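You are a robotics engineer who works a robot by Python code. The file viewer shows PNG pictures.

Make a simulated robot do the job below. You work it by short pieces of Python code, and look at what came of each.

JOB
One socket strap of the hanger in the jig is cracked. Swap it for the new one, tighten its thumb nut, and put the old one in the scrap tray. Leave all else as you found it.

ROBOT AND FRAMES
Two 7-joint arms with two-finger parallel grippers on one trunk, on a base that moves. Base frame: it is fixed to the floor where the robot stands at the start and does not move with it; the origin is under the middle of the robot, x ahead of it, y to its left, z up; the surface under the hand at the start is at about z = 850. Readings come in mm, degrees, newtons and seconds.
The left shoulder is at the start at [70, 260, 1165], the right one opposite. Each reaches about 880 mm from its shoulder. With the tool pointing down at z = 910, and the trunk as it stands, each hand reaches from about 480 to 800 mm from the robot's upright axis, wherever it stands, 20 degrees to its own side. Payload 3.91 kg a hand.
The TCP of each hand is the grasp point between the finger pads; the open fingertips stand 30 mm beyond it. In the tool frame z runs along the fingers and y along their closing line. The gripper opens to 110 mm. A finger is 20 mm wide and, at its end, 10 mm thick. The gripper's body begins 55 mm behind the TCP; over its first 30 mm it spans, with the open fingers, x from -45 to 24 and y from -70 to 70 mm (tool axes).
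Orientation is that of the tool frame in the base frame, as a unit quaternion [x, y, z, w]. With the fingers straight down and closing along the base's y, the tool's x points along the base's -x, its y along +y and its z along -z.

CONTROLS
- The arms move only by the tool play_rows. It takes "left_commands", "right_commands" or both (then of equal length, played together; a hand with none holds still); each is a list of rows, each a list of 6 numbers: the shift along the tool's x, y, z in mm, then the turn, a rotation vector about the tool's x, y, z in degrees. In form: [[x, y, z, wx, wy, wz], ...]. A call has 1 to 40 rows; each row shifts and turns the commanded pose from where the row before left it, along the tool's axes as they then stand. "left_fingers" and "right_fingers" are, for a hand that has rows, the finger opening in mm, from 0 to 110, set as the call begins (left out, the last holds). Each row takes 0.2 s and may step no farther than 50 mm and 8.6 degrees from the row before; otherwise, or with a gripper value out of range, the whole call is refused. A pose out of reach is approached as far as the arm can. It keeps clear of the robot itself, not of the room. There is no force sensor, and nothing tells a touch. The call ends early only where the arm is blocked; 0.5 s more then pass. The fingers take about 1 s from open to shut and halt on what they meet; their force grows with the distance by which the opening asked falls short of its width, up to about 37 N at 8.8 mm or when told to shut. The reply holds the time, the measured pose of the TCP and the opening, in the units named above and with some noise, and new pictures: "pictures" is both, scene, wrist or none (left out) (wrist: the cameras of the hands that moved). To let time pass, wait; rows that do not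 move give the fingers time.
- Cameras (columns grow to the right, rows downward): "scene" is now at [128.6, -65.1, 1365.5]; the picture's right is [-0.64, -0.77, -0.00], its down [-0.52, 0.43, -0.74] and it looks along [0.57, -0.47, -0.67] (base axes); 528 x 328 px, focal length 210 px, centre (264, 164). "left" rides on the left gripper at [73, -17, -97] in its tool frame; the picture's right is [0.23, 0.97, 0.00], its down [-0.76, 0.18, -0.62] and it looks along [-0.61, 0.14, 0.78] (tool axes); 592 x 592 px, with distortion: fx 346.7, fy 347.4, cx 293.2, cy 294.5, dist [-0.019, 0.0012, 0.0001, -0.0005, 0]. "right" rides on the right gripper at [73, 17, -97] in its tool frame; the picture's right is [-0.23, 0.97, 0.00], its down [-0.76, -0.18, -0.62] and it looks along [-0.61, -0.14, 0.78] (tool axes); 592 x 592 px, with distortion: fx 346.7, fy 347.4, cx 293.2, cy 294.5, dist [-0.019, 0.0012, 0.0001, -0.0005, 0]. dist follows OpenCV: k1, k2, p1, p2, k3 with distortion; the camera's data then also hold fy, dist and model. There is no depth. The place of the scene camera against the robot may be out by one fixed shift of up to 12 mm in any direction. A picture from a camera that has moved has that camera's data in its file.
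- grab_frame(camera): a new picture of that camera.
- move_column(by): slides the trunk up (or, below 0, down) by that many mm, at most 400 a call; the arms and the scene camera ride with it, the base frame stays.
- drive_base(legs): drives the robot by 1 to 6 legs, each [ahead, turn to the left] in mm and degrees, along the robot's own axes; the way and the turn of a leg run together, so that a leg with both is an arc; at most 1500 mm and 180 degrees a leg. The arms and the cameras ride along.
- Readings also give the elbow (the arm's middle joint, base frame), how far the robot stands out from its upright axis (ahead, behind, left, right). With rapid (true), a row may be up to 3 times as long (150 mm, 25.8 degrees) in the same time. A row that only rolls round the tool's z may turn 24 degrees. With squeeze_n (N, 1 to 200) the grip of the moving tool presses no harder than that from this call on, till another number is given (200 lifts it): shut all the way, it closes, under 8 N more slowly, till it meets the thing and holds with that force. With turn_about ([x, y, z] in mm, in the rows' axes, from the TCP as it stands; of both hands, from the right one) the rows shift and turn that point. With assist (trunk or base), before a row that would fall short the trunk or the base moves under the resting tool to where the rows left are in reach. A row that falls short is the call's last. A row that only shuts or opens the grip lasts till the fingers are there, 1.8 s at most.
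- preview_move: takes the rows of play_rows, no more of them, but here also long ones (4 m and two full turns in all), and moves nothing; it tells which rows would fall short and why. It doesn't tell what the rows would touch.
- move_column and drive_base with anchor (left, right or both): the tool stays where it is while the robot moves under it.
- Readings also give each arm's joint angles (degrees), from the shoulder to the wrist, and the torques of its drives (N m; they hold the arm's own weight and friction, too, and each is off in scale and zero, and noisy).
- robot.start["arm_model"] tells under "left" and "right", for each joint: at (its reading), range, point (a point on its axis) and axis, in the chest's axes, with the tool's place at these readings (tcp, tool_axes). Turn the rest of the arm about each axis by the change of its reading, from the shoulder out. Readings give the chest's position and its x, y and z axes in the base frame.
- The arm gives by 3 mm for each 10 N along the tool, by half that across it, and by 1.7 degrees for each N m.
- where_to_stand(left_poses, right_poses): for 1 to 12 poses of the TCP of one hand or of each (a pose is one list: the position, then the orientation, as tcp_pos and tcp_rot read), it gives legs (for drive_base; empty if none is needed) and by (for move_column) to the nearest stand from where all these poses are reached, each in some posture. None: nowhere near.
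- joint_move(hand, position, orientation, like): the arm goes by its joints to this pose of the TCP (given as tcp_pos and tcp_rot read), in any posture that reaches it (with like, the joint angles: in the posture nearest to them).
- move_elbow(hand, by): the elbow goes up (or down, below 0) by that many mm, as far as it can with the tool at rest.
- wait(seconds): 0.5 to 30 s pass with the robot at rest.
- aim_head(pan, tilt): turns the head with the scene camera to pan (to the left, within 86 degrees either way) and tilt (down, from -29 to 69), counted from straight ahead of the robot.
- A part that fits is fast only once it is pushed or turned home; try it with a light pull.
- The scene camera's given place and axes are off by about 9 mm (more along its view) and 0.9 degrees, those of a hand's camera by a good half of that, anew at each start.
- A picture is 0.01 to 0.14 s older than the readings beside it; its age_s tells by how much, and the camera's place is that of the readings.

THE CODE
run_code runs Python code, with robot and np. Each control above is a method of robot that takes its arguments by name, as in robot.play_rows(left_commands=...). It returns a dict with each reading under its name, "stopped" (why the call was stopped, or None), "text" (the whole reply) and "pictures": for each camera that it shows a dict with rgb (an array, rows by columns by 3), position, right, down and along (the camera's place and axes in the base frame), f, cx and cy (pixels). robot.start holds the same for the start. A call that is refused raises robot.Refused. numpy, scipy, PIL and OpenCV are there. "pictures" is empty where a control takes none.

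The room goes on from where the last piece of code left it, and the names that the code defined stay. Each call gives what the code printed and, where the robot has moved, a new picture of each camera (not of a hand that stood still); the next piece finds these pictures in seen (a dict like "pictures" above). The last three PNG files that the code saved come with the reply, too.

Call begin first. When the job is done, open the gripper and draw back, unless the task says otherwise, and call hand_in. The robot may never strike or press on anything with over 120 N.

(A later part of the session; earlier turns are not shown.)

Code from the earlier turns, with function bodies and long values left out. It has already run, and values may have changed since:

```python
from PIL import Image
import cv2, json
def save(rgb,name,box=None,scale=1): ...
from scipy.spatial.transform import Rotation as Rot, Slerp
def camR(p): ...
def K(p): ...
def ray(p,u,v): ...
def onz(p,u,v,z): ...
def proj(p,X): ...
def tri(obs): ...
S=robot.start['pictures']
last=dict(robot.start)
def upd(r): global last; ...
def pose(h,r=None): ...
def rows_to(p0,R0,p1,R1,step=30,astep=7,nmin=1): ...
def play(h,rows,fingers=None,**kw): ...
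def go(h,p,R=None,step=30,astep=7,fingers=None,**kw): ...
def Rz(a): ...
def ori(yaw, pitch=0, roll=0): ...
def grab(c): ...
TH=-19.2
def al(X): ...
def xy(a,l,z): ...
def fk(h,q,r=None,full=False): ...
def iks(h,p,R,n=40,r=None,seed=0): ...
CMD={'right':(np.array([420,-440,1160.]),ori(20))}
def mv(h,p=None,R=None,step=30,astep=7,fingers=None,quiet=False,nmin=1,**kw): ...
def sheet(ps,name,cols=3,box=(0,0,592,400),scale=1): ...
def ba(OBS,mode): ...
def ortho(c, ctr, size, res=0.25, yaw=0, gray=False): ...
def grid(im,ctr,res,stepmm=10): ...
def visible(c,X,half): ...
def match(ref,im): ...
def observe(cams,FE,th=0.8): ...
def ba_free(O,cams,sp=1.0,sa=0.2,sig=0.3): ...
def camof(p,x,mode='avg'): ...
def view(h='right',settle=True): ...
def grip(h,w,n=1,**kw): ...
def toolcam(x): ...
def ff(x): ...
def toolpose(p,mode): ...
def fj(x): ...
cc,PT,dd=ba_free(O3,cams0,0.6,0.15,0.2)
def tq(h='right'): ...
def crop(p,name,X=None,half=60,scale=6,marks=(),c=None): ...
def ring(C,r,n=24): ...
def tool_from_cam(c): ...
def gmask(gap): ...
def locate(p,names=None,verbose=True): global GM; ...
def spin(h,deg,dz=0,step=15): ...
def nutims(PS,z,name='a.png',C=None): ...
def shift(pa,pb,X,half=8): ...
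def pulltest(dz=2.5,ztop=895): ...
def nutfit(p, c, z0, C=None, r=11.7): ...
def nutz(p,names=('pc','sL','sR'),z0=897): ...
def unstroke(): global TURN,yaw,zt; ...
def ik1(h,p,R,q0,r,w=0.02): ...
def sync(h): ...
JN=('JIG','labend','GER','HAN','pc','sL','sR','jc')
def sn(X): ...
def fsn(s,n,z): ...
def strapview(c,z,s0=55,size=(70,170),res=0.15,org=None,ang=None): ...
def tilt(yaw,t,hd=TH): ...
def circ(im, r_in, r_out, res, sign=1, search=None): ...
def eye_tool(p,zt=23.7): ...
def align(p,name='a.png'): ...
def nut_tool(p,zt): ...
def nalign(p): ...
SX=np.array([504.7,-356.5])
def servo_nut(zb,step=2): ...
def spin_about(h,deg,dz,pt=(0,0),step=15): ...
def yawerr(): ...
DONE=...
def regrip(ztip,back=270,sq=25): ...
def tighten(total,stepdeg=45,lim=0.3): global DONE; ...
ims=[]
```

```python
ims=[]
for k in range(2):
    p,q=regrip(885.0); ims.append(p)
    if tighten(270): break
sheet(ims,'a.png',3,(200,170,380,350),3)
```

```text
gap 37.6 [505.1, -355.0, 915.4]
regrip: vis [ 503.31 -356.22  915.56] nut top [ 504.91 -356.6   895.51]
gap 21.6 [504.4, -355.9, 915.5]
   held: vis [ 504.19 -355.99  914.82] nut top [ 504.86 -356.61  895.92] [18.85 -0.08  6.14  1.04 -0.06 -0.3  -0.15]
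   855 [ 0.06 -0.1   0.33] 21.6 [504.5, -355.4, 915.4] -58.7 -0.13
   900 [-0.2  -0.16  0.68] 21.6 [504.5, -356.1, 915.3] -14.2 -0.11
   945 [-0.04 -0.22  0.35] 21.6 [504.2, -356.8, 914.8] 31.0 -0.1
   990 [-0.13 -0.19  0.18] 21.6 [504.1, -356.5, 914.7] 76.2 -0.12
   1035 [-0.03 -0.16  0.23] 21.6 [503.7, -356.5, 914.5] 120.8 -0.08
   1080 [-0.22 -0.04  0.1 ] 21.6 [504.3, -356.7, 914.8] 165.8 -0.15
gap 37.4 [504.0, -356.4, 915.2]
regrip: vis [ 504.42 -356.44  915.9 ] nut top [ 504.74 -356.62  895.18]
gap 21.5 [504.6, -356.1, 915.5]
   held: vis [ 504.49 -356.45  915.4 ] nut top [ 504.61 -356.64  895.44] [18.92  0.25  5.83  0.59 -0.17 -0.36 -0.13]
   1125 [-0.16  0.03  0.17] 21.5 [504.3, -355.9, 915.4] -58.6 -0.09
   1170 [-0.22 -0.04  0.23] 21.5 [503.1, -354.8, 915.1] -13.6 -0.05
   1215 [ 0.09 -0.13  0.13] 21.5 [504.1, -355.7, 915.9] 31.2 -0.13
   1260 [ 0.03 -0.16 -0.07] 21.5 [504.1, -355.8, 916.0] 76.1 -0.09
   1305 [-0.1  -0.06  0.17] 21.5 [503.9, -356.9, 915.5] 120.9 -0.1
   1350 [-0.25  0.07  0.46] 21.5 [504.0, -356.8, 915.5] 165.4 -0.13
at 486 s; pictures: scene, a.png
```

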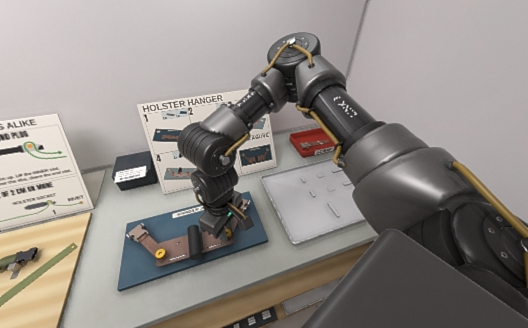

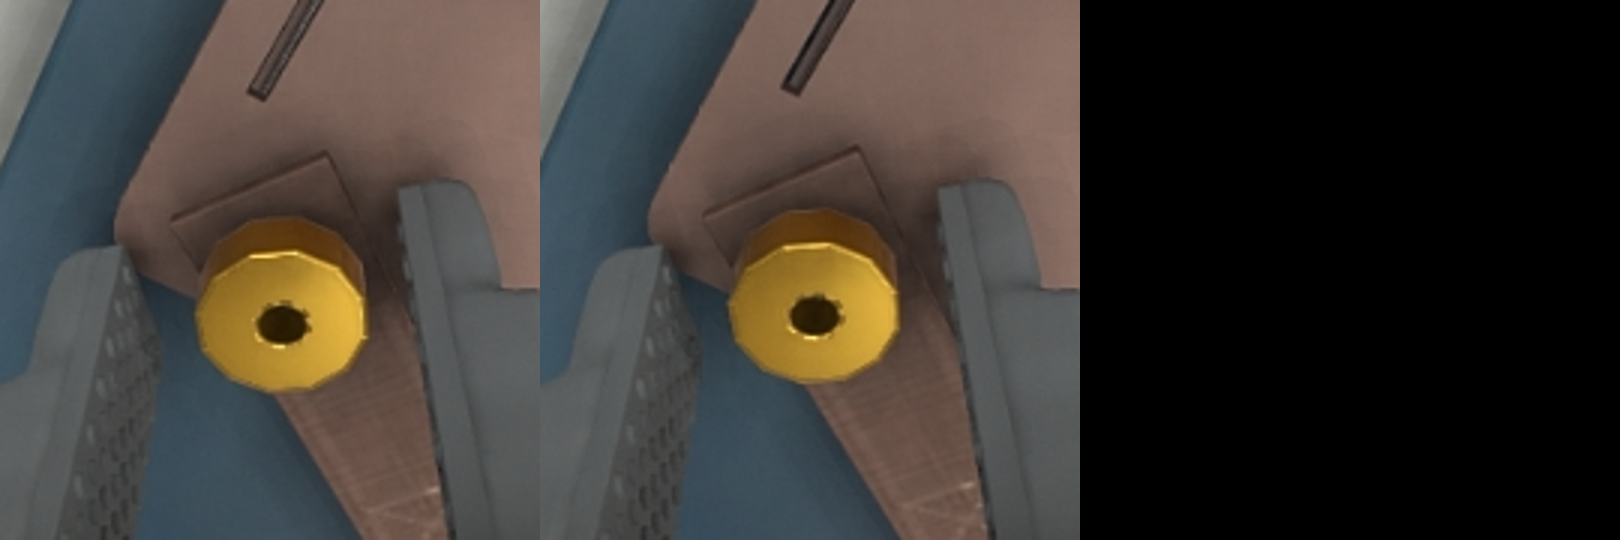

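```python
p,q=regrip(884.5,sq=200)
hit=tighten(270,15,0.17)
print(hit)
if not hit:
    p,q=regrip(884.3,sq=200)
    hit=tighten(270,15,0.17)
p=view(); locate(p,JN); sheet([q,p],'a.png',2,(200,170,380,350),4)
```

```text
gap 37.5 [504.0, -354.1, 916.4]
regrip: vis [ 504.57 -356.02  914.58] nut top [ 504.61 -356.64  894.45]
gap 21.4 [506.1, -357.1, 914.4]
   held: vis [ 504.59 -356.49  914.51] nut top [ 504.85 -356.61  894.07] [18.73 -0.52  6.67  0.86  0.18 -0.45 -0.06]
   1365 [-0.16 -0.01  0.53] 21.4 [504.3, -355.8, 914.9] -89.0 -0.05
   1380 [-0.08  0.09  0.37] 21.4 [504.5, -355.8, 914.9] -74.0 -0.14
   1395 [-0.06  0.1   0.33] 21.4 [504.6, -355.9, 914.8] -59.2 -0.12
   1410 [0.05 0.15 0.22] 21.4 [504.8, -356.0, 914.8] -44.1 -0.02
   1425 [0.07 0.15 0.31] 21.4 [504.8, -356.1, 913.3] -29.3 -0.04
   1440 [-0.02  0.11  0.1 ] 21.4 [504.8, -356.1, 913.3] -14.1 -0.11
   1455 [-0.01  0.11  0.07] 21.4 [504.3, -355.8, 913.3] 1.0 -0.16
   1470 [0.01 0.11 0.05] 21.4 [504.3, -355.8, 913.2] 15.8 -0.07
   1485 [ 0.22 -0.04  0.13] 21.4 [504.3, -355.9, 913.2] 30.8 -0.12
   1500 [0.04 0.11 0.16] 21.4 [504.5, -356.0, 913.1] 45.5 -0.07
   1515 [ 0.21 -0.1   0.19] 21.4 [504.7, -356.1, 913.1] 60.4 -0.07
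   1530 [ 0.1  -0.06  0.09] 21.4 [504.7, -356.2, 913.0] 75.4 -0.06
   1545 [-0.09  0.08  0.2 ] 21.4 [504.5, -355.8, 913.4] 90.5 -0.11
   1560 [-0.16  0.01  0.37] 21.4 [504.6, -356.0, 913.1] 105.3 -0.05
   1575 [-0.1  -0.06  0.48] 21.4 [504.7, -356.0, 913.5] 120.4 -0.07
   1590 [0.   0.   0.12] 21.4 [505.0, -356.3, 912.9] 135.5 -0.04
   1605 [-0.11 -0.04  0.42] 21.4 [504.5, -355.9, 913.0] 150.5 -0.02
   1620 [-0.09 -0.13  0.23] 21.4 [505.0, -356.3, 912.9] 165.4 -0.06
False
gap 38.2 [505.1, -356.3, 913.8]
regrip: vis [ 504.23 -356.68  914.57] nut top [ 504.83 -356.61  893.34]
gap 21.3 [505.7, -355.7, 913.2]
   held: vis [ 504.54 -356.4   914.22] nut top [ 504.81 -356.61  893.49] [18.73  0.02  5.91  0.76 -0.03 -0.27 -0.15]
   1635 [-0.1   0.24  0.2 ] 21.3 [505.9, -355.8, 913.1] -89.0 -0.09
   1650 [0.01 0.16 0.28] 21.3 [506.1, -355.9, 913.1] -74.4 -0.03
   1665 [0.1  0.06 0.33] 21.3 [505.1, -356.2, 913.2] -59.4 -0.11
   1680 [0.15 0.2  0.32] 21.3 [505.1, -356.3, 913.1] -44.6 -0.02
   1695 [0.11 0.04 0.42] 21.3 [504.9, -355.4, 914.7] -29.6 -0.14
   1710 [0.09 0.13 0.46] 21.3 [505.1, -355.4, 914.7] -14.6 -0.06
   1725 [0.22 0.13 0.52] 21.3 [505.3, -355.5, 914.6] 0.1 -0.09
   1740 [0.13 0.22 0.28] 21.3 [506.6, -357.0, 913.7] 15.2 -0.06
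   1755 [0.13 0.09 0.6 ] 21.3 [504.9, -354.9, 913.7] 30.2 -0.16
   1770 [0.15 0.07 0.16] 21.3 [504.9, -357.5, 914.2] 45.2 -0.01
   1785 [ 0.1  -0.05  0.65] 21.3 [504.4, -357.1, 914.2] 59.9 -0.02
   1800 [-0.03  0.16  0.5 ] 21.3 [504.7, -357.3, 914.1] 74.8 0.05
   1815 [-0.   -0.    0.85] 21.3 [504.6, -357.4, 913.8] 89.6 0.08
vis [ 504.73 -356.63  914.05] tip [ 504.86 -356.65  884.05] vis-cmd [-0.13 -1.75  3.96] [-0.04 -0.25  0.62] tcp [ 504.6 -357.4  913.8] {'JIG': 0.3, 'GER': 0.1, 'HAN': 0.1, 'sL': 0.3}
at 527 s; pictures: scene, right, a.png
```

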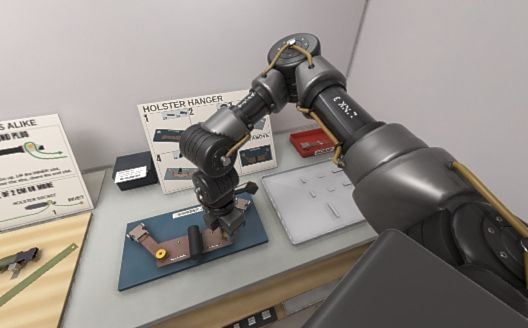

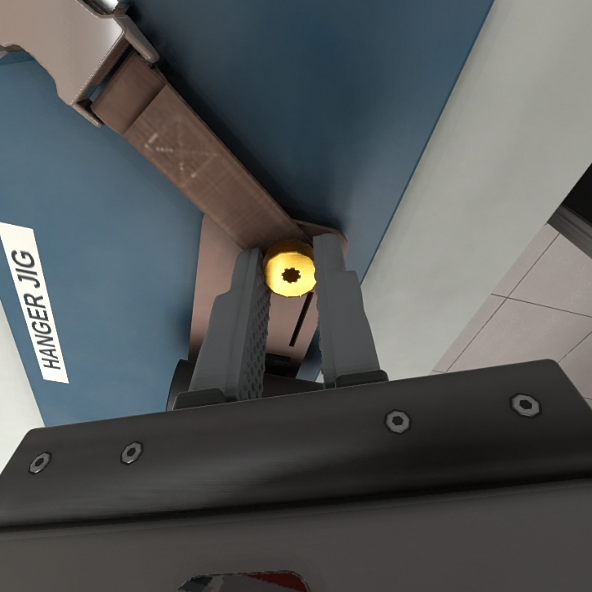

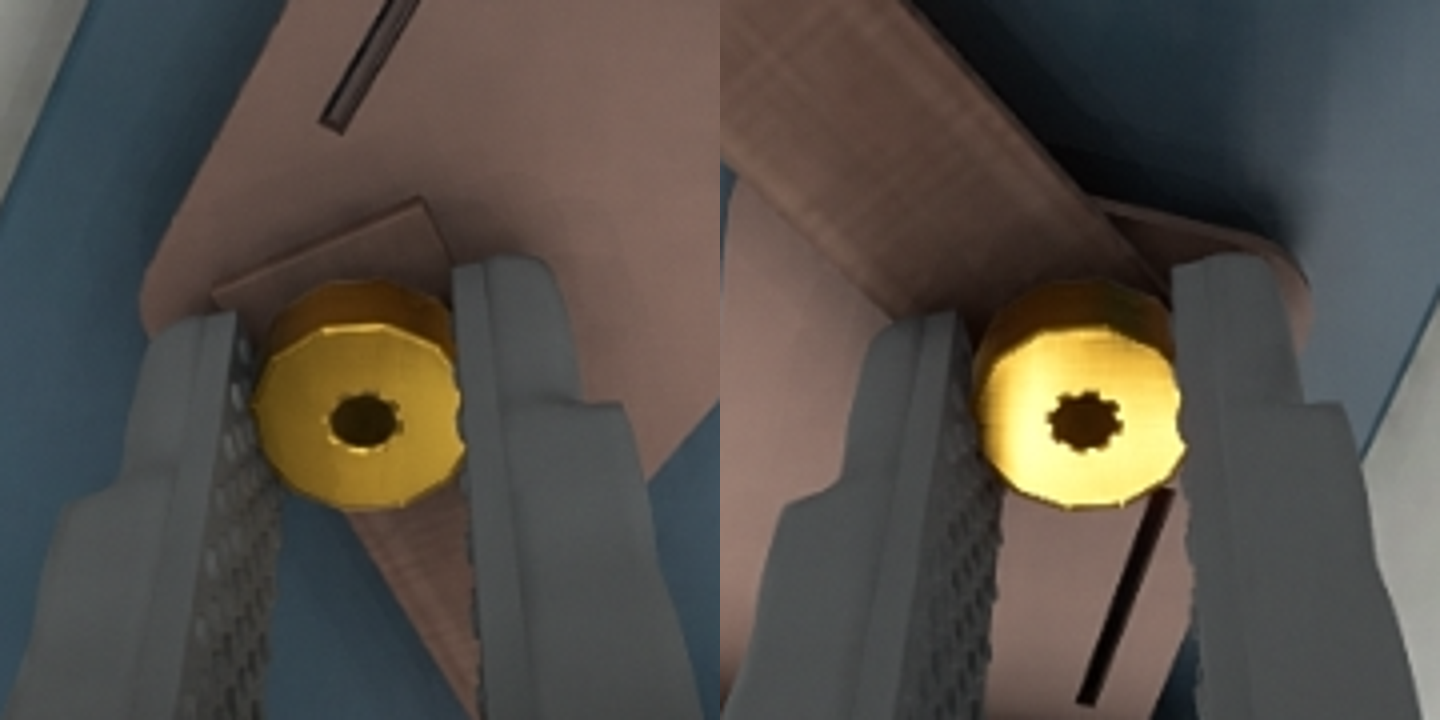

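```python
def tavg(n=5):
    L=[tq()]
    for i in range(n-1): upd(robot.wait(seconds=0.5)); L.append(tq())
    return np.mean(L,0)
print(tavg())
for k in range(8):
    r=spin_about('right',-6,0,step=3); DONE+=6; t=tavg()
    print(DONE,yawerr(),last['right_finger_gap'],last['right_joint angles'][6],t)
    if t[6]+0.09>0.33 or last['right_finger_gap']>21.9: break
p2=view(); locate(p2,JN); sheet([p,p2],'a.png',2,(200,170,380,350),4)
```

```text
[18.95 -0.17  6.58  0.74 -0.09 -0.33 -0.08]
1821 [ 0.   -0.16  0.61] 21.3 96.1 [18.58  0.07  6.59  0.66 -0.13 -0.32 -0.02]
1827 [0.   0.   0.37] 21.3 102.3 [18.6   0.06  6.38  0.89 -0.12 -0.34 -0.03]
1833 [ 0.07 -0.09  0.43] 21.3 108.4 [18.6   0.04  6.46  0.89 -0.14 -0.31 -0.03]
1839 [-0.02 -0.16  0.4 ] 21.3 114.4 [19.36  0.05  6.8   0.97 -0.17 -0.3  -0.01]
1845 [-0.03 -0.16  0.48] 21.3 120.3 [18.86  0.31  6.66  0.8  -0.13 -0.33 -0.01]
1851 [-0.1  -0.06  0.35] 21.3 126.2 [19.25 -0.52  7.3   0.15  0.4  -0.69  0.01]
1857 [0.1  0.05 0.55] 21.3 132.3 [18.52 -0.07  6.35  0.6  -0.15 -0.33 -0.  ]
1863 [-0.1  -0.05  0.55] 21.3 138.3 [18.69  0.31  6.35  0.77 -0.13 -0.29  0.03]
vis [ 505.15 -354.99  913.25] tip [ 505.17 -355.01  883.25] vis-cmd [ 0.28 -0.11  3.16] [-0.03 -0.03  0.36] tcp [ 504.6 -355.9  914. ] {'pc': 0.0}
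at 552 s; pictures: scene, right, a.png
```

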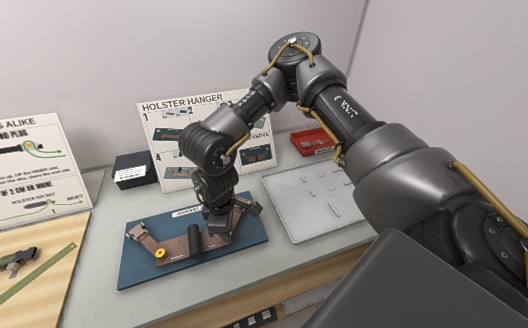

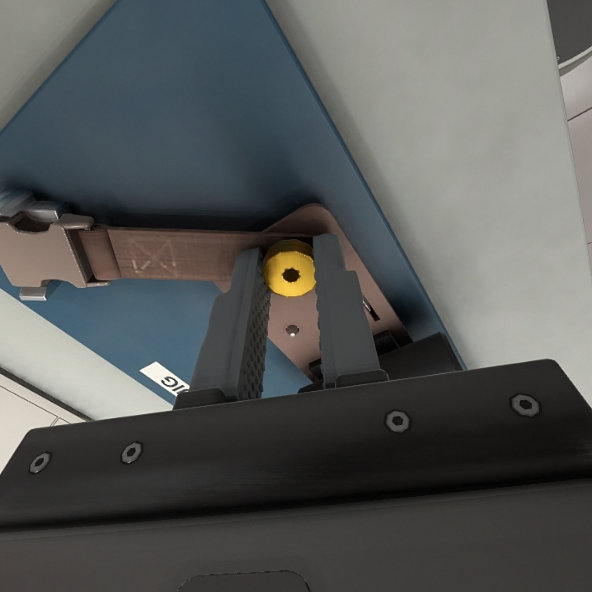

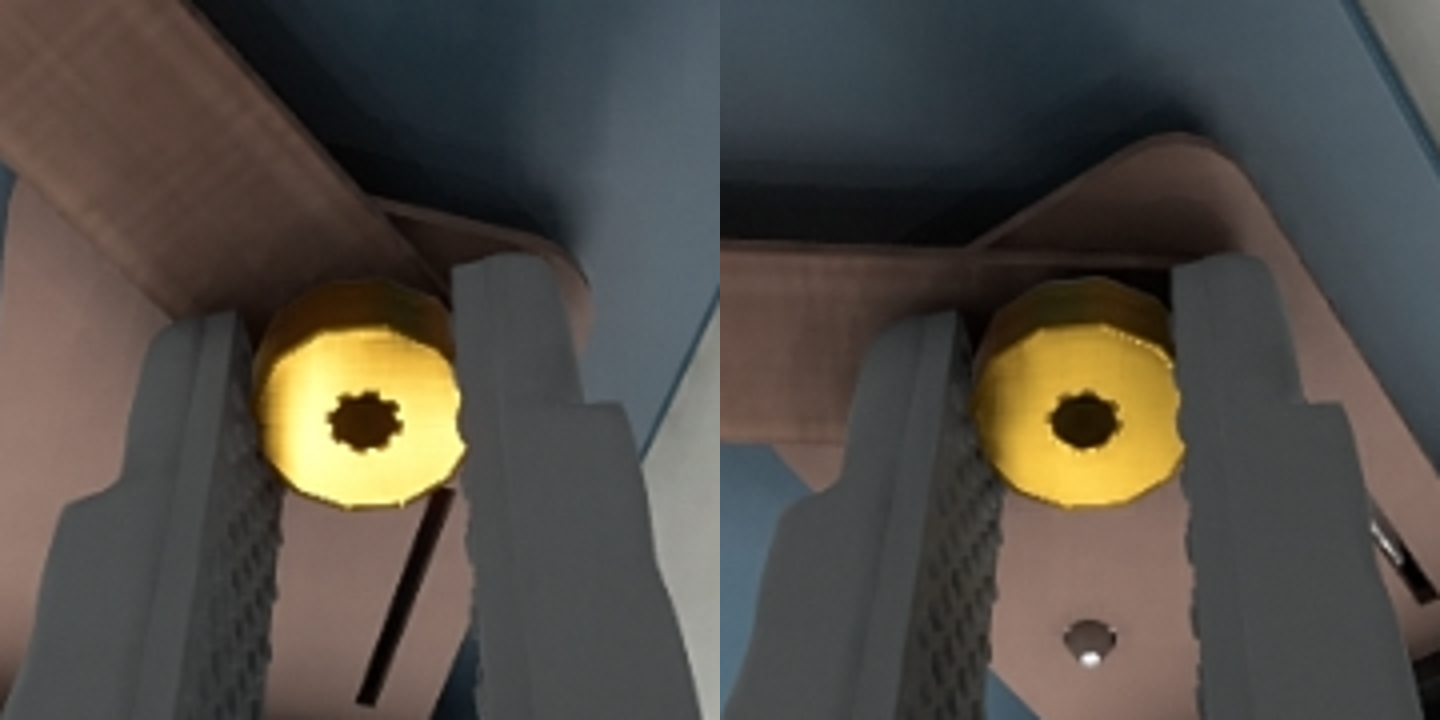

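```python
p,q=regrip(884.3,back=270,sq=200)
for k in range(14):
    r=spin_about('right',-10,0,step=5); DONE+=10; t0=tq()[6]; y0=yawerr()[2]; t=tavg(3)
    print(DONE,round(y0,2),yawerr(),last['right_finger_gap'],last['right_joint angles'][6],t0,t)
    if max(t0-0.05,t[6])+0.09>0.33 or last['right_finger_gap']>21.9: break
p2=view(); locate(p2,JN); sheet([q,p2],'a.png',2,(200,170,380,350),4)
```

```text
gap 38.3 [504.9, -355.9, 913.9]
regrip: vis [ 504.25 -356.97  914.31] nut top [ 504.72 -356.73  892.88]
gap 21.3 [504.5, -355.6, 914.7]
   held: vis [ 504.67 -356.54  914.6 ] nut top [ 504.97 -356.55  892.5 ] [18.69  0.06  5.73  0.75 -0.12 -0.16 -0.14]
1873 0.7 [-0.05  0.15  0.19] 21.3 -121.1 0.18 [18.43  0.22  5.82  0.78 -0.16 -0.21  0.05]
1883 0.66 [-0.  -0.   0.5] 21.3 -111.2 0.21 [18.18  0.77  5.24  1.18 -0.46 -0.07  0.09]
1893 0.86 [0.16 0.03 0.45] 21.3 -101.4 0.12 [18.56  0.08  6.16  1.04 -0.17 -0.23  0.06]
1903 0.89 [0.16 0.01 0.48] 21.3 -91.5 0.24 [18.27  0.54  5.29  1.41 -0.63  0.03  0.14]
1913 0.99 [0.08 0.08 0.66] 21.3 -81.5 0.24 [18.31  0.04  6.04  0.7  -0.25 -0.17  0.12]
1923 1.09 [0.01 0.16 0.52] 21.4 -71.6 0.26 [19.4   0.1   6.13  0.69 -0.34 -0.27  0.13]
1933 1.12 [ 0.16 -0.03  0.55] 21.4 -61.8 0.3 [18.6   0.29  6.32  0.49 -0.03 -0.35  0.16]
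vis [ 504.56 -356.36  915.35] tip [ 504.57 -356.33  885.35] vis-cmd [-0.22 -1.11  4.19] [ 0.06 -0.01  0.48] tcp [ 504.5 -355.6  914.2] {'sL': 0.2, 'sR': 0.3}
at 572 s; pictures: scene, right, a.png
```

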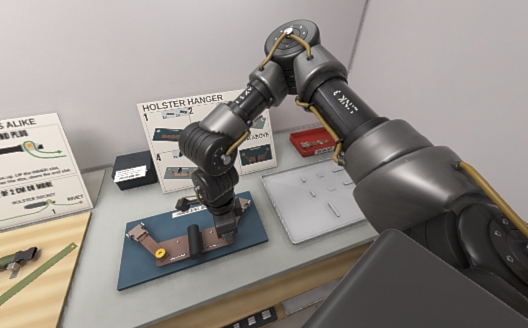

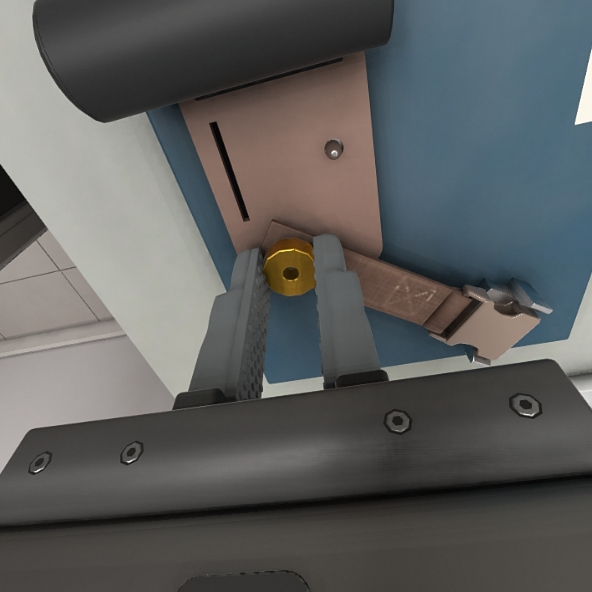

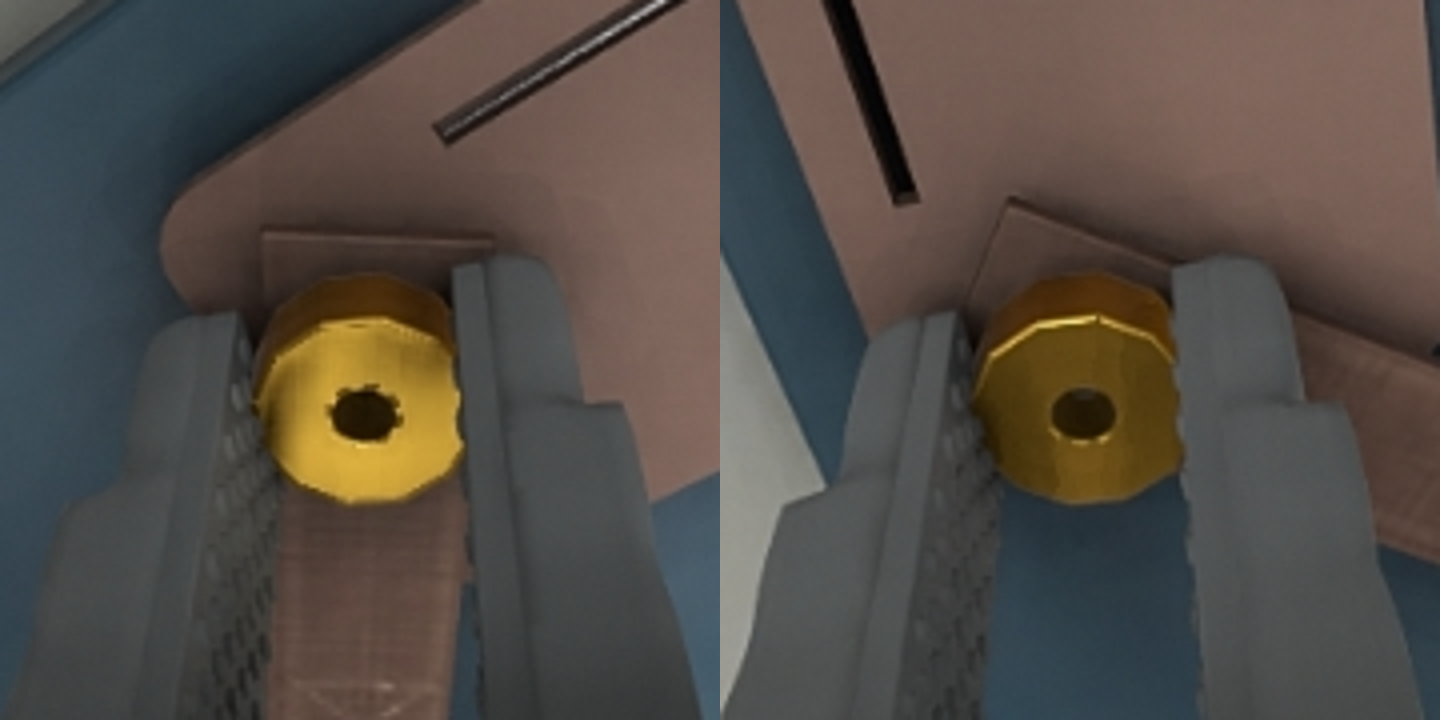

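```python
grip('right',40)
mv('right',CMD['right'][0]+[0,0,35],step=8); sync('right')
grip('right',100)
FS=[]
for pp,y in (([520,-372,955],270),([520,-372,955],180),([530,-380,955],100),([530,-380,955],30)):
    mv('right',pp,ori(y),quiet=True); p=view(); locate(p,JN); FS.append(p)
X,e=tri([(q['c'],*proj(q['c'],nutfit(q,q['c'],893.8))[0]) for q in FS]); print('nut top now',X,e)
old=[cc[i] for i in (0,1,2,3,4,5)]
X,e=tri([(c_,*proj(c_,nutfit(None,c_,894.2))[0]) for c_ in old]); print('nut top at first',X,e)
Image.fromarray(np.vstack([strapview(q['c'],882.3,size=(60,170),res=0.2) for q in FS])).save('a.png')
sheet(FS,'b.png',2,scale=1.4)
```

```text
gap 40.5 [505.3, -355.4, 915.1]
right at [ 504.7 -356.6  949.8] err [-0.08 -1.34  3.64] ang [ 0.07 -0.09  0.14] gap 40.5 j [111.1, 23.9, -119.9, 127.0, -61.9, 3.3, -59.8]
gap 100.2 [505.2, -356.7, 949.4]
vis [ 520.26 -372.21  955.44] tip [ 520.25 -372.14  925.44] vis-cmd [ 0.26 -0.21  0.44] [0.14 0.02 0.52] tcp [ 520.9 -373.4  954. ] {'JIG': 0.1, 'labend': 0.1, 'GER': 0.4, 'sL': 0.2, 'sR': 0.2, 'pc': 0.4}
vis [ 520.1  -372.08  955.3 ] tip [ 519.97 -372.09  925.3 ] vis-cmd [ 0.1  -0.08  0.3 ] [-0.03  0.25  0.11] tcp [ 521.4 -372.3  954.6] {'sL': 0.1, 'sR': 0.2, 'pc': 0.2}
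vis [ 529.41 -379.95  955.39] tip [ 529.46 -379.99  925.39] vis-cmd [-0.59  0.05  0.39] [-0.07 -0.08  0.02] tcp [ 529.5 -379.8  955.6] {'JIG': 0.2, 'labend': 0.3, 'jc': 0.4, 'sL': 0.6, 'pc': 0.4}
vis [ 530.83 -379.9   955.7 ] tip [ 530.81 -379.89  925.7 ] vis-cmd [0.83 0.1  0.7 ] [0.01 0.05 0.1 ] tcp [ 531.8 -379.4  954.7] {'JIG': 0.0, 'labend': 0.1, 'GER': 0.1, 'HAN': 0.0, 'sR': 1.5, 'pc': 0.6}
nut top now [ 504.57 -356.09  894.39] [array([-1.2,  0.2]), array([-0.3,  1.3]), array([-2.2, -1.2]), array([ 0.3, -0.1])]
nut top at first [ 504.77 -356.94  892.58] [array([-0.4, -0.6]), array([-0.5, -1.4]), array([-1.3,  2.8]), array([ 0.8, -0.7]), array([ 0.6, -0. ]), array([-0.4, -0.1])]
at 587 s; pictures: scene, right, a.png, b.png
```

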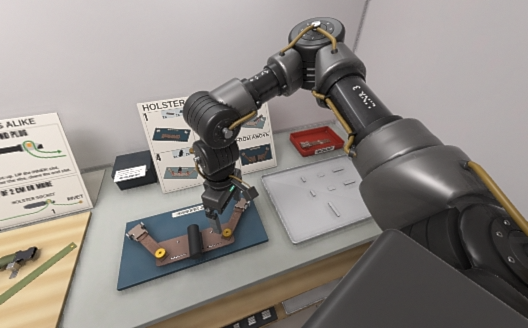

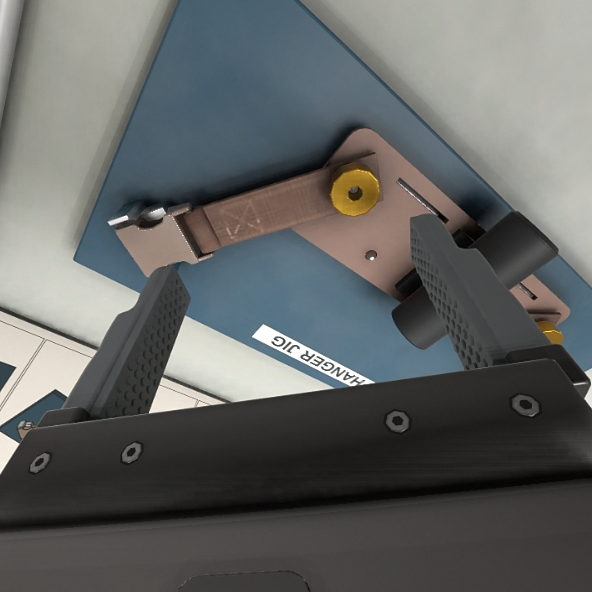

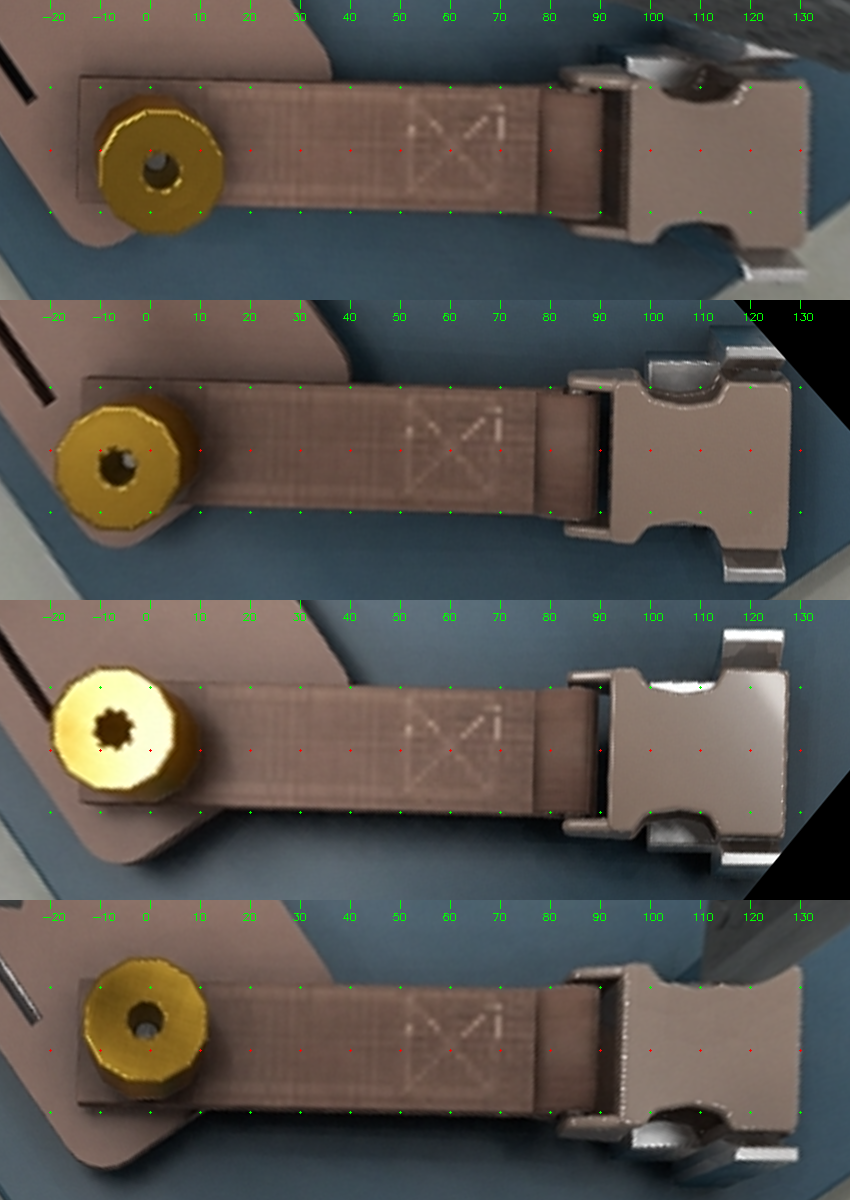

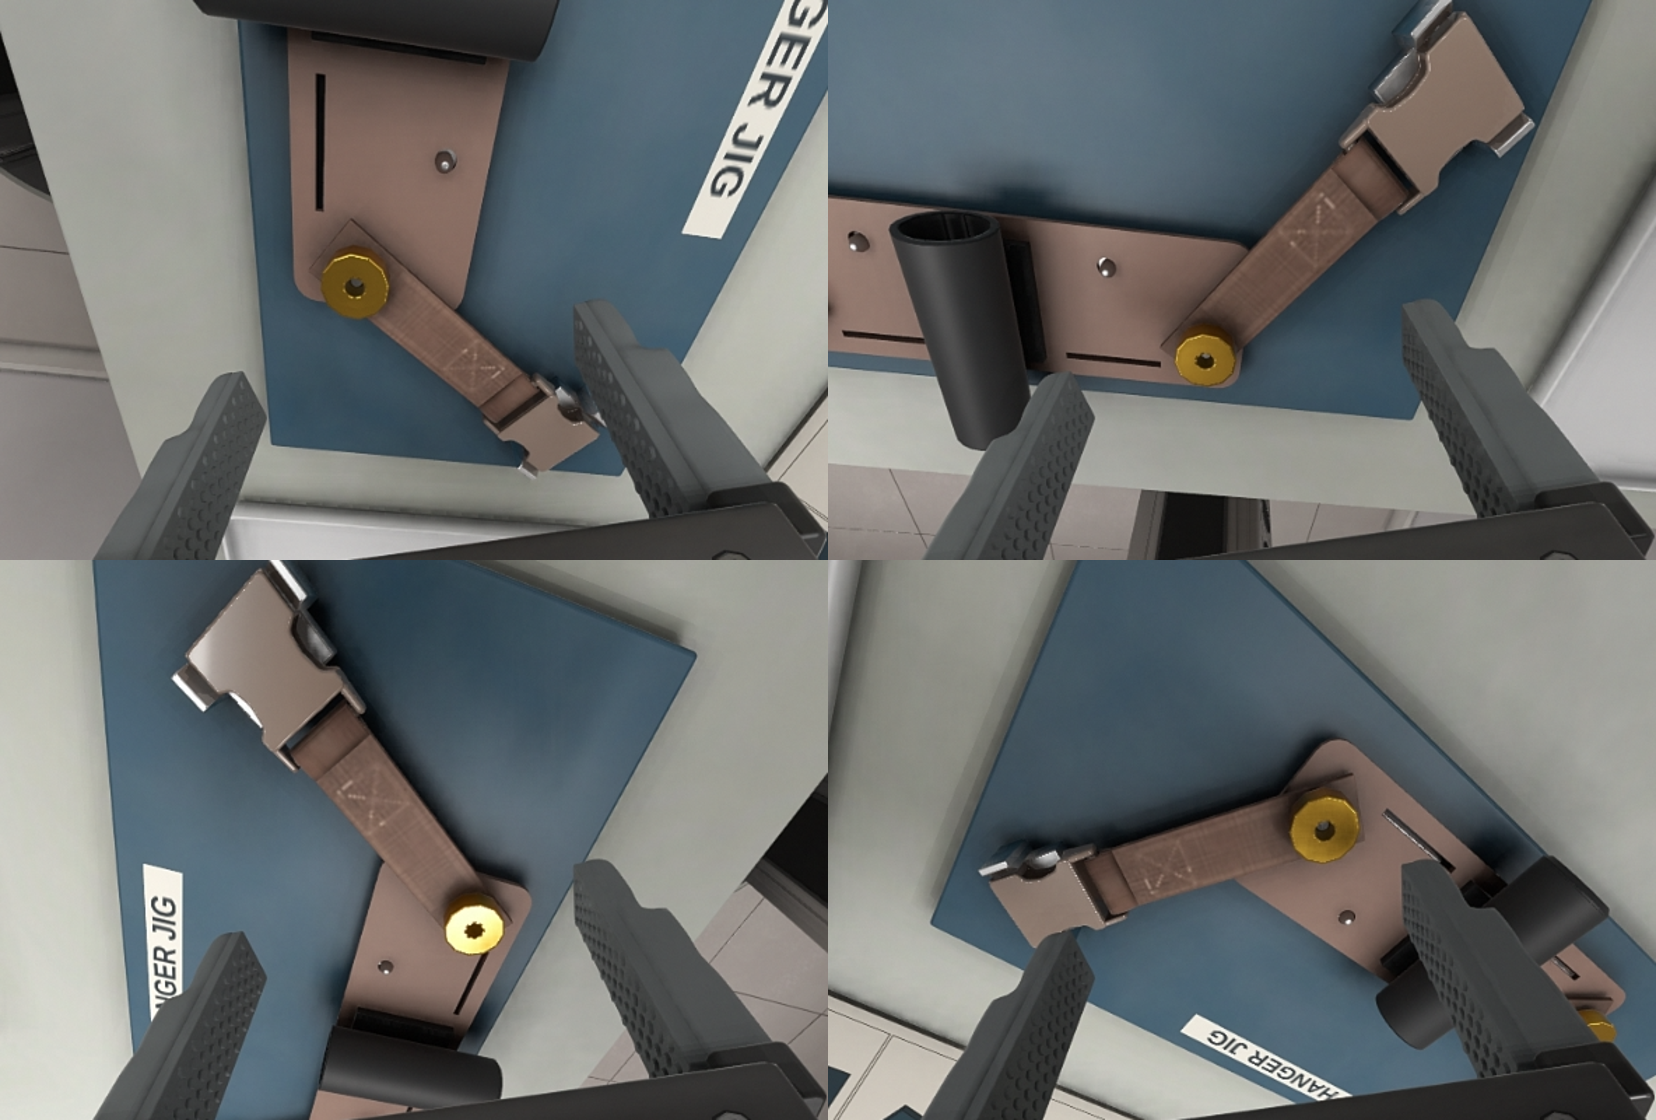

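```python
ims=[]
ctr=np.array([504.8,-356.2,893.9])
row=[grid(ortho(q['c'],ctr,40,0.1),ctr,0.1,5) for q in FS]
for im in row: cv2.circle(im,(200,200),120,(255,0,0),1); cv2.drawMarker(im,(200,200),(255,0,0))
ims.append(np.hstack(row))
ctr=fsn(110,0,887)
row=[grid(ortho(q['c'],ctr,64,0.16),ctr,0.16,10) for q in FS]
ims.append(np.hstack(row))
Image.fromarray(np.vstack(ims)).save('a.png')
mv('right',[560,-300,1010],ori(30))
p=view(); locate(p,JN)
ctr=np.array([590,-290,880.])
a=ortho(p['c'],ctr,(400,220),0.3,yaw=TH); b=ortho(camof(S['left'],np.zeros(6),'cam') if False else S['left'],ctr,(400,220),0.3,yaw=TH)
Image.fromarray(a).save('b.png')
```

```text
right at [ 559.7 -300.2 1008.4] err [-0.3 -0.2 -1.6] ang [-0.03  0.11  0.13] gap 100.2 j [111.3, 17.8, -108.2, 111.4, -71.9, 14.8, 153.6]
vis [ 559.84 -299.95 1009.05] tip [ 559.82 -299.95  979.05] vis-cmd [-0.16  0.05 -0.95] [0.01 0.04 0.34] tcp [ 559.6 -300.  1008.4] {'JIG': 0.1, 'labend': 0.1, 'GER': 0.1, 'HAN': 0.2, 'sL': 0.4, 'sR': 0.1}
at 590 s; pictures: scene, right, a.png, b.png
```

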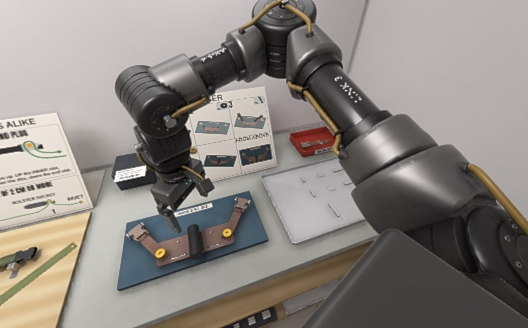

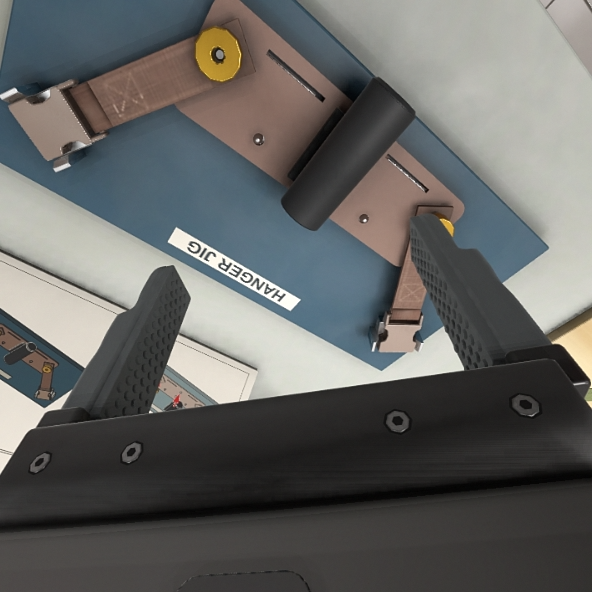

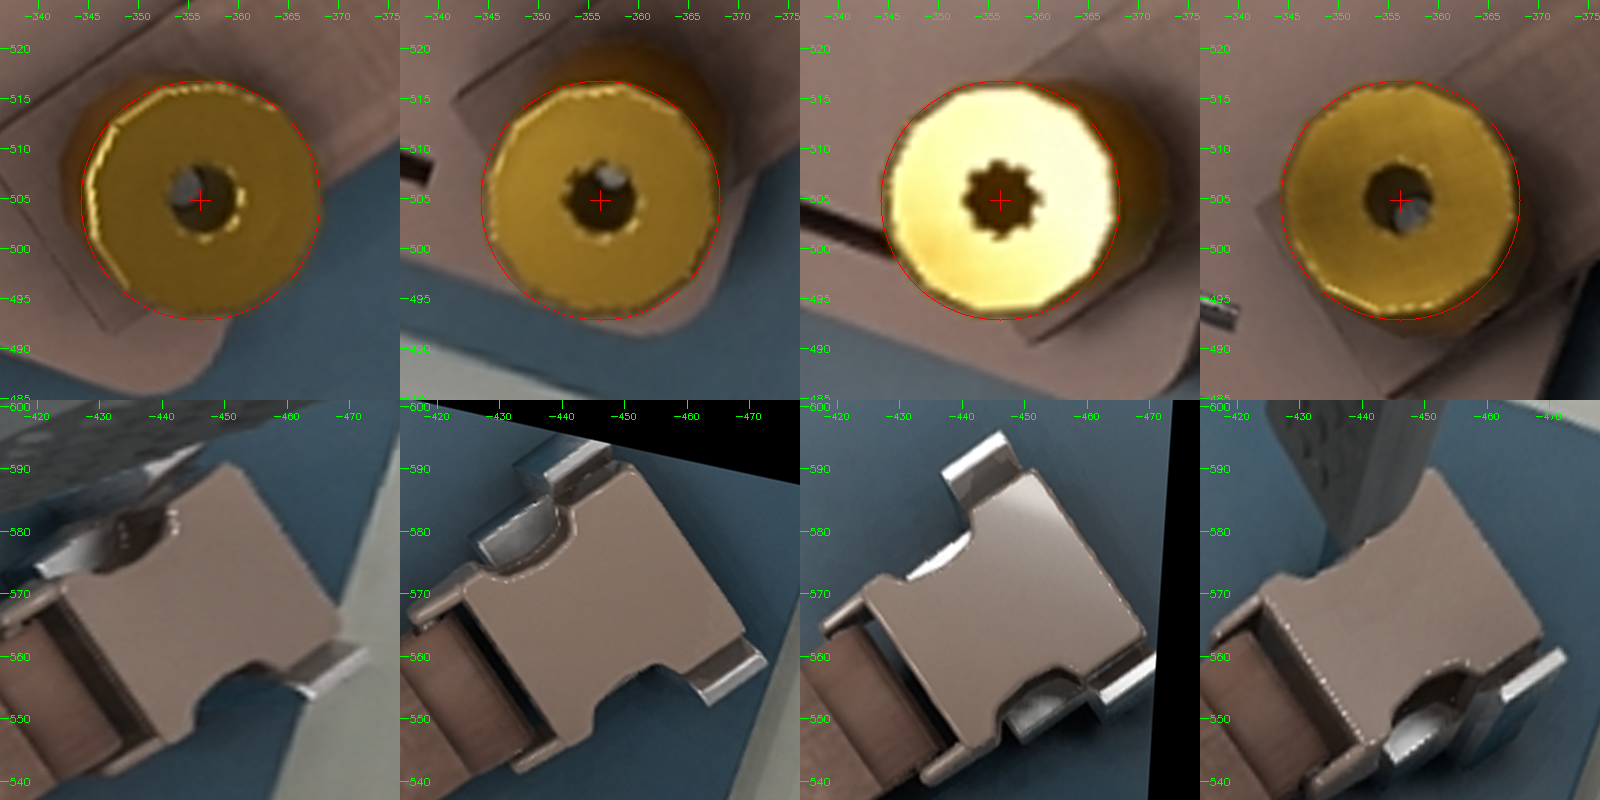

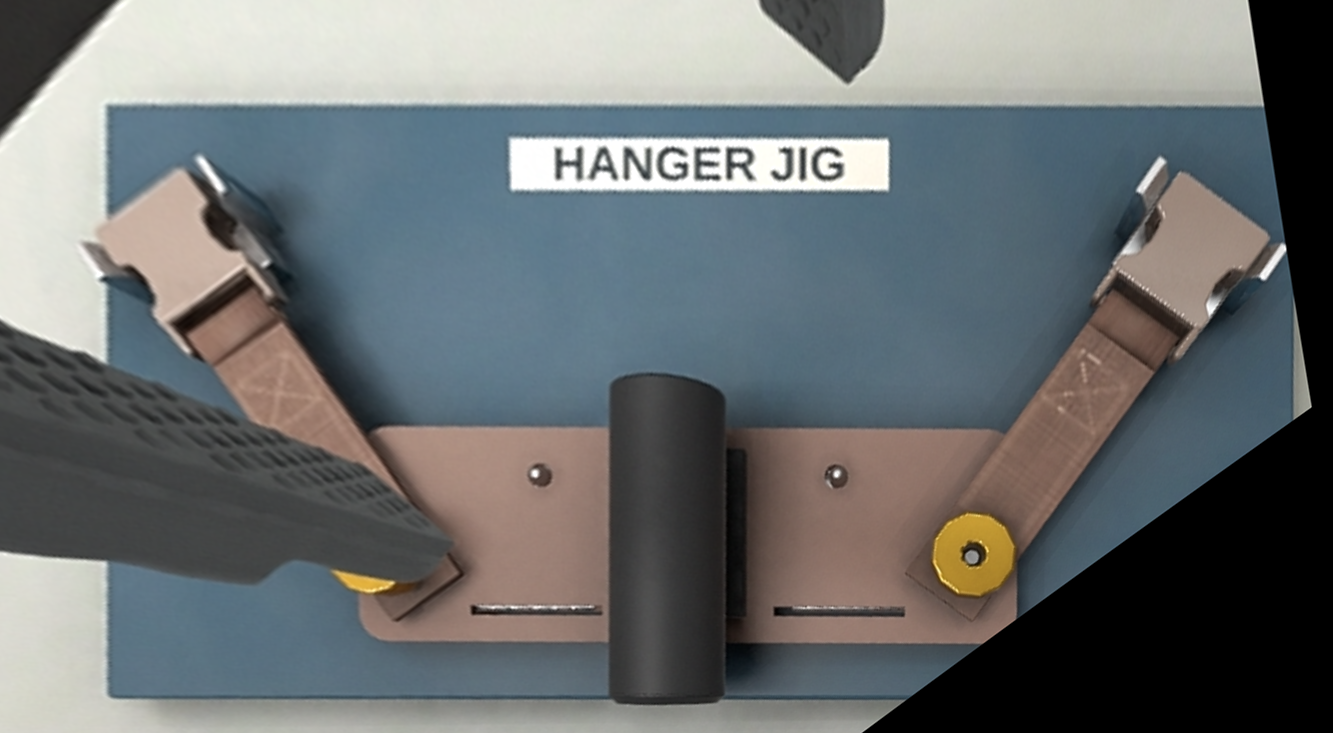

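```python
mv('right',[480,-500,1130],ori(20),fingers=110)
upd(robot.wait(seconds=1))
print(last['text'])
ps=grab('scene'); save(ps['rgb'],'a.png',(100,90,420,300),4)
```

```text
right at [ 483.6 -500.1 1131.5] err [ 3.6 -0.1  1.5] ang [-0.29  0.3  -0.08] gap 109.8 j [142.8, 47.1, -121.6, 130.6, -75.5, 32.1, 148.7]
time: 592.8
left_tcp_pos: [488.1, 17.2, 1173.5]
left_tcp_rot: [-0.009, 1.0, 0.0, 0.0]
left_finger_gap: 109.7
left_joint angles: [160.6, 14.5, -146.8, 124.8, -30.7, 41.7, -172.6]
left_joint torques: [12.42, -1.78, 2.77, -5.57, 0.06, 0.16, 0.13]
left_elbow: [294.4, 158.6, 1552.5]
right_tcp_pos: [483.7, -499.7, 1131.5]
right_tcp_rot: [-0.173, 0.985, -0.002, -0.003]
right_finger_gap: 109.8
right_joint angles: [142.8, 47.0, -121.6, 130.6, -75.6, 32.1, 148.7]
right_joint torques: [12.78, -6.68, 5.92, -2.17, -0.12, -0.23, -0.07]
right_elbow: [339.8, -700.4, 1421.7]
trunk travel left (down, up): [-720.0, 220.0]
robot x, y, heading: [80.9, -186.3, 0.8]
stands out: [456.0, 284.0, 411.0, 597.0]
chest position: [84.0, -185.6, 1210.4]
chest axes: [[0.9998, 0.0177, 0.0], [-0.0177, 0.9998, 0.0002], [0.0, -0.0002, 1.0]]
head pan, tilt: [-39.6, 42.4]
at 593 s; pictures: scene, right, a.png
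```

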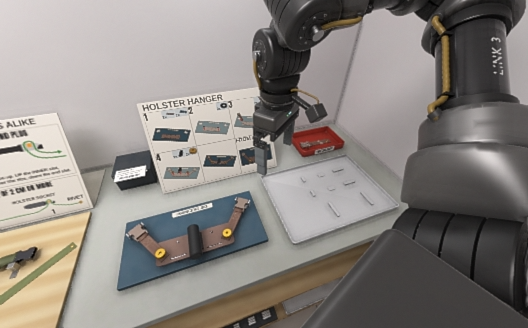

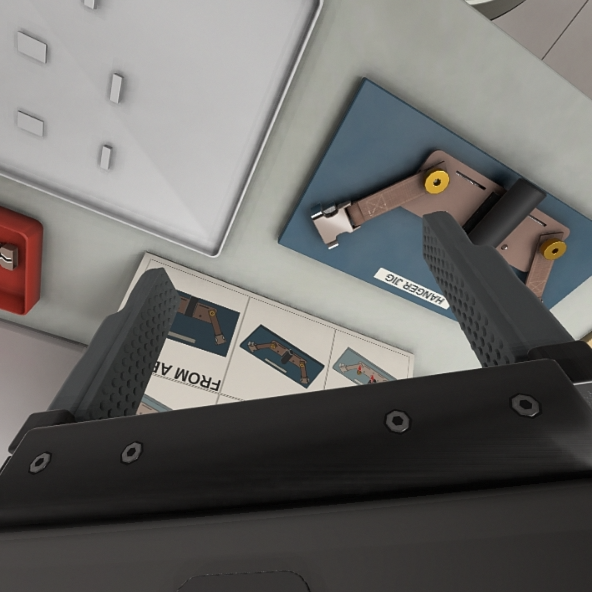

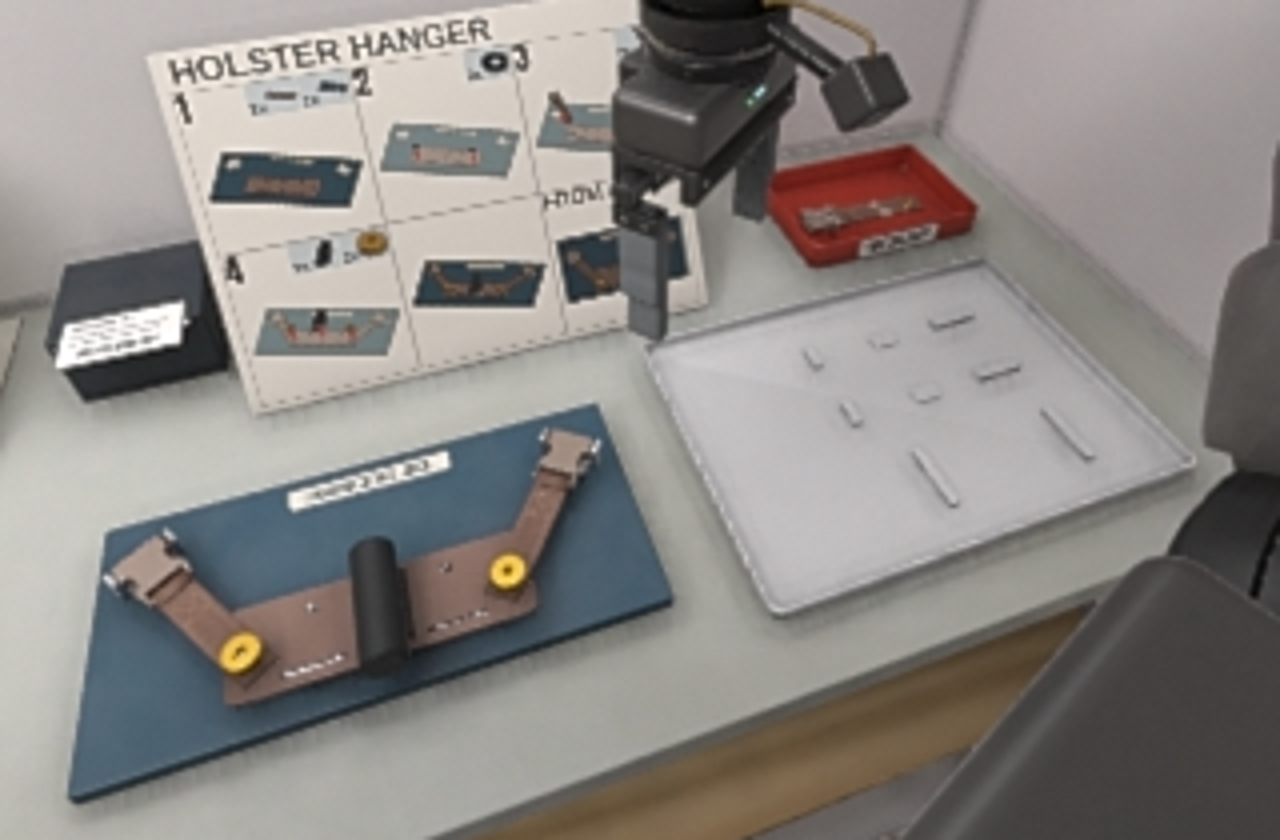

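Request:
hand_in()

```text
Handed in.
```

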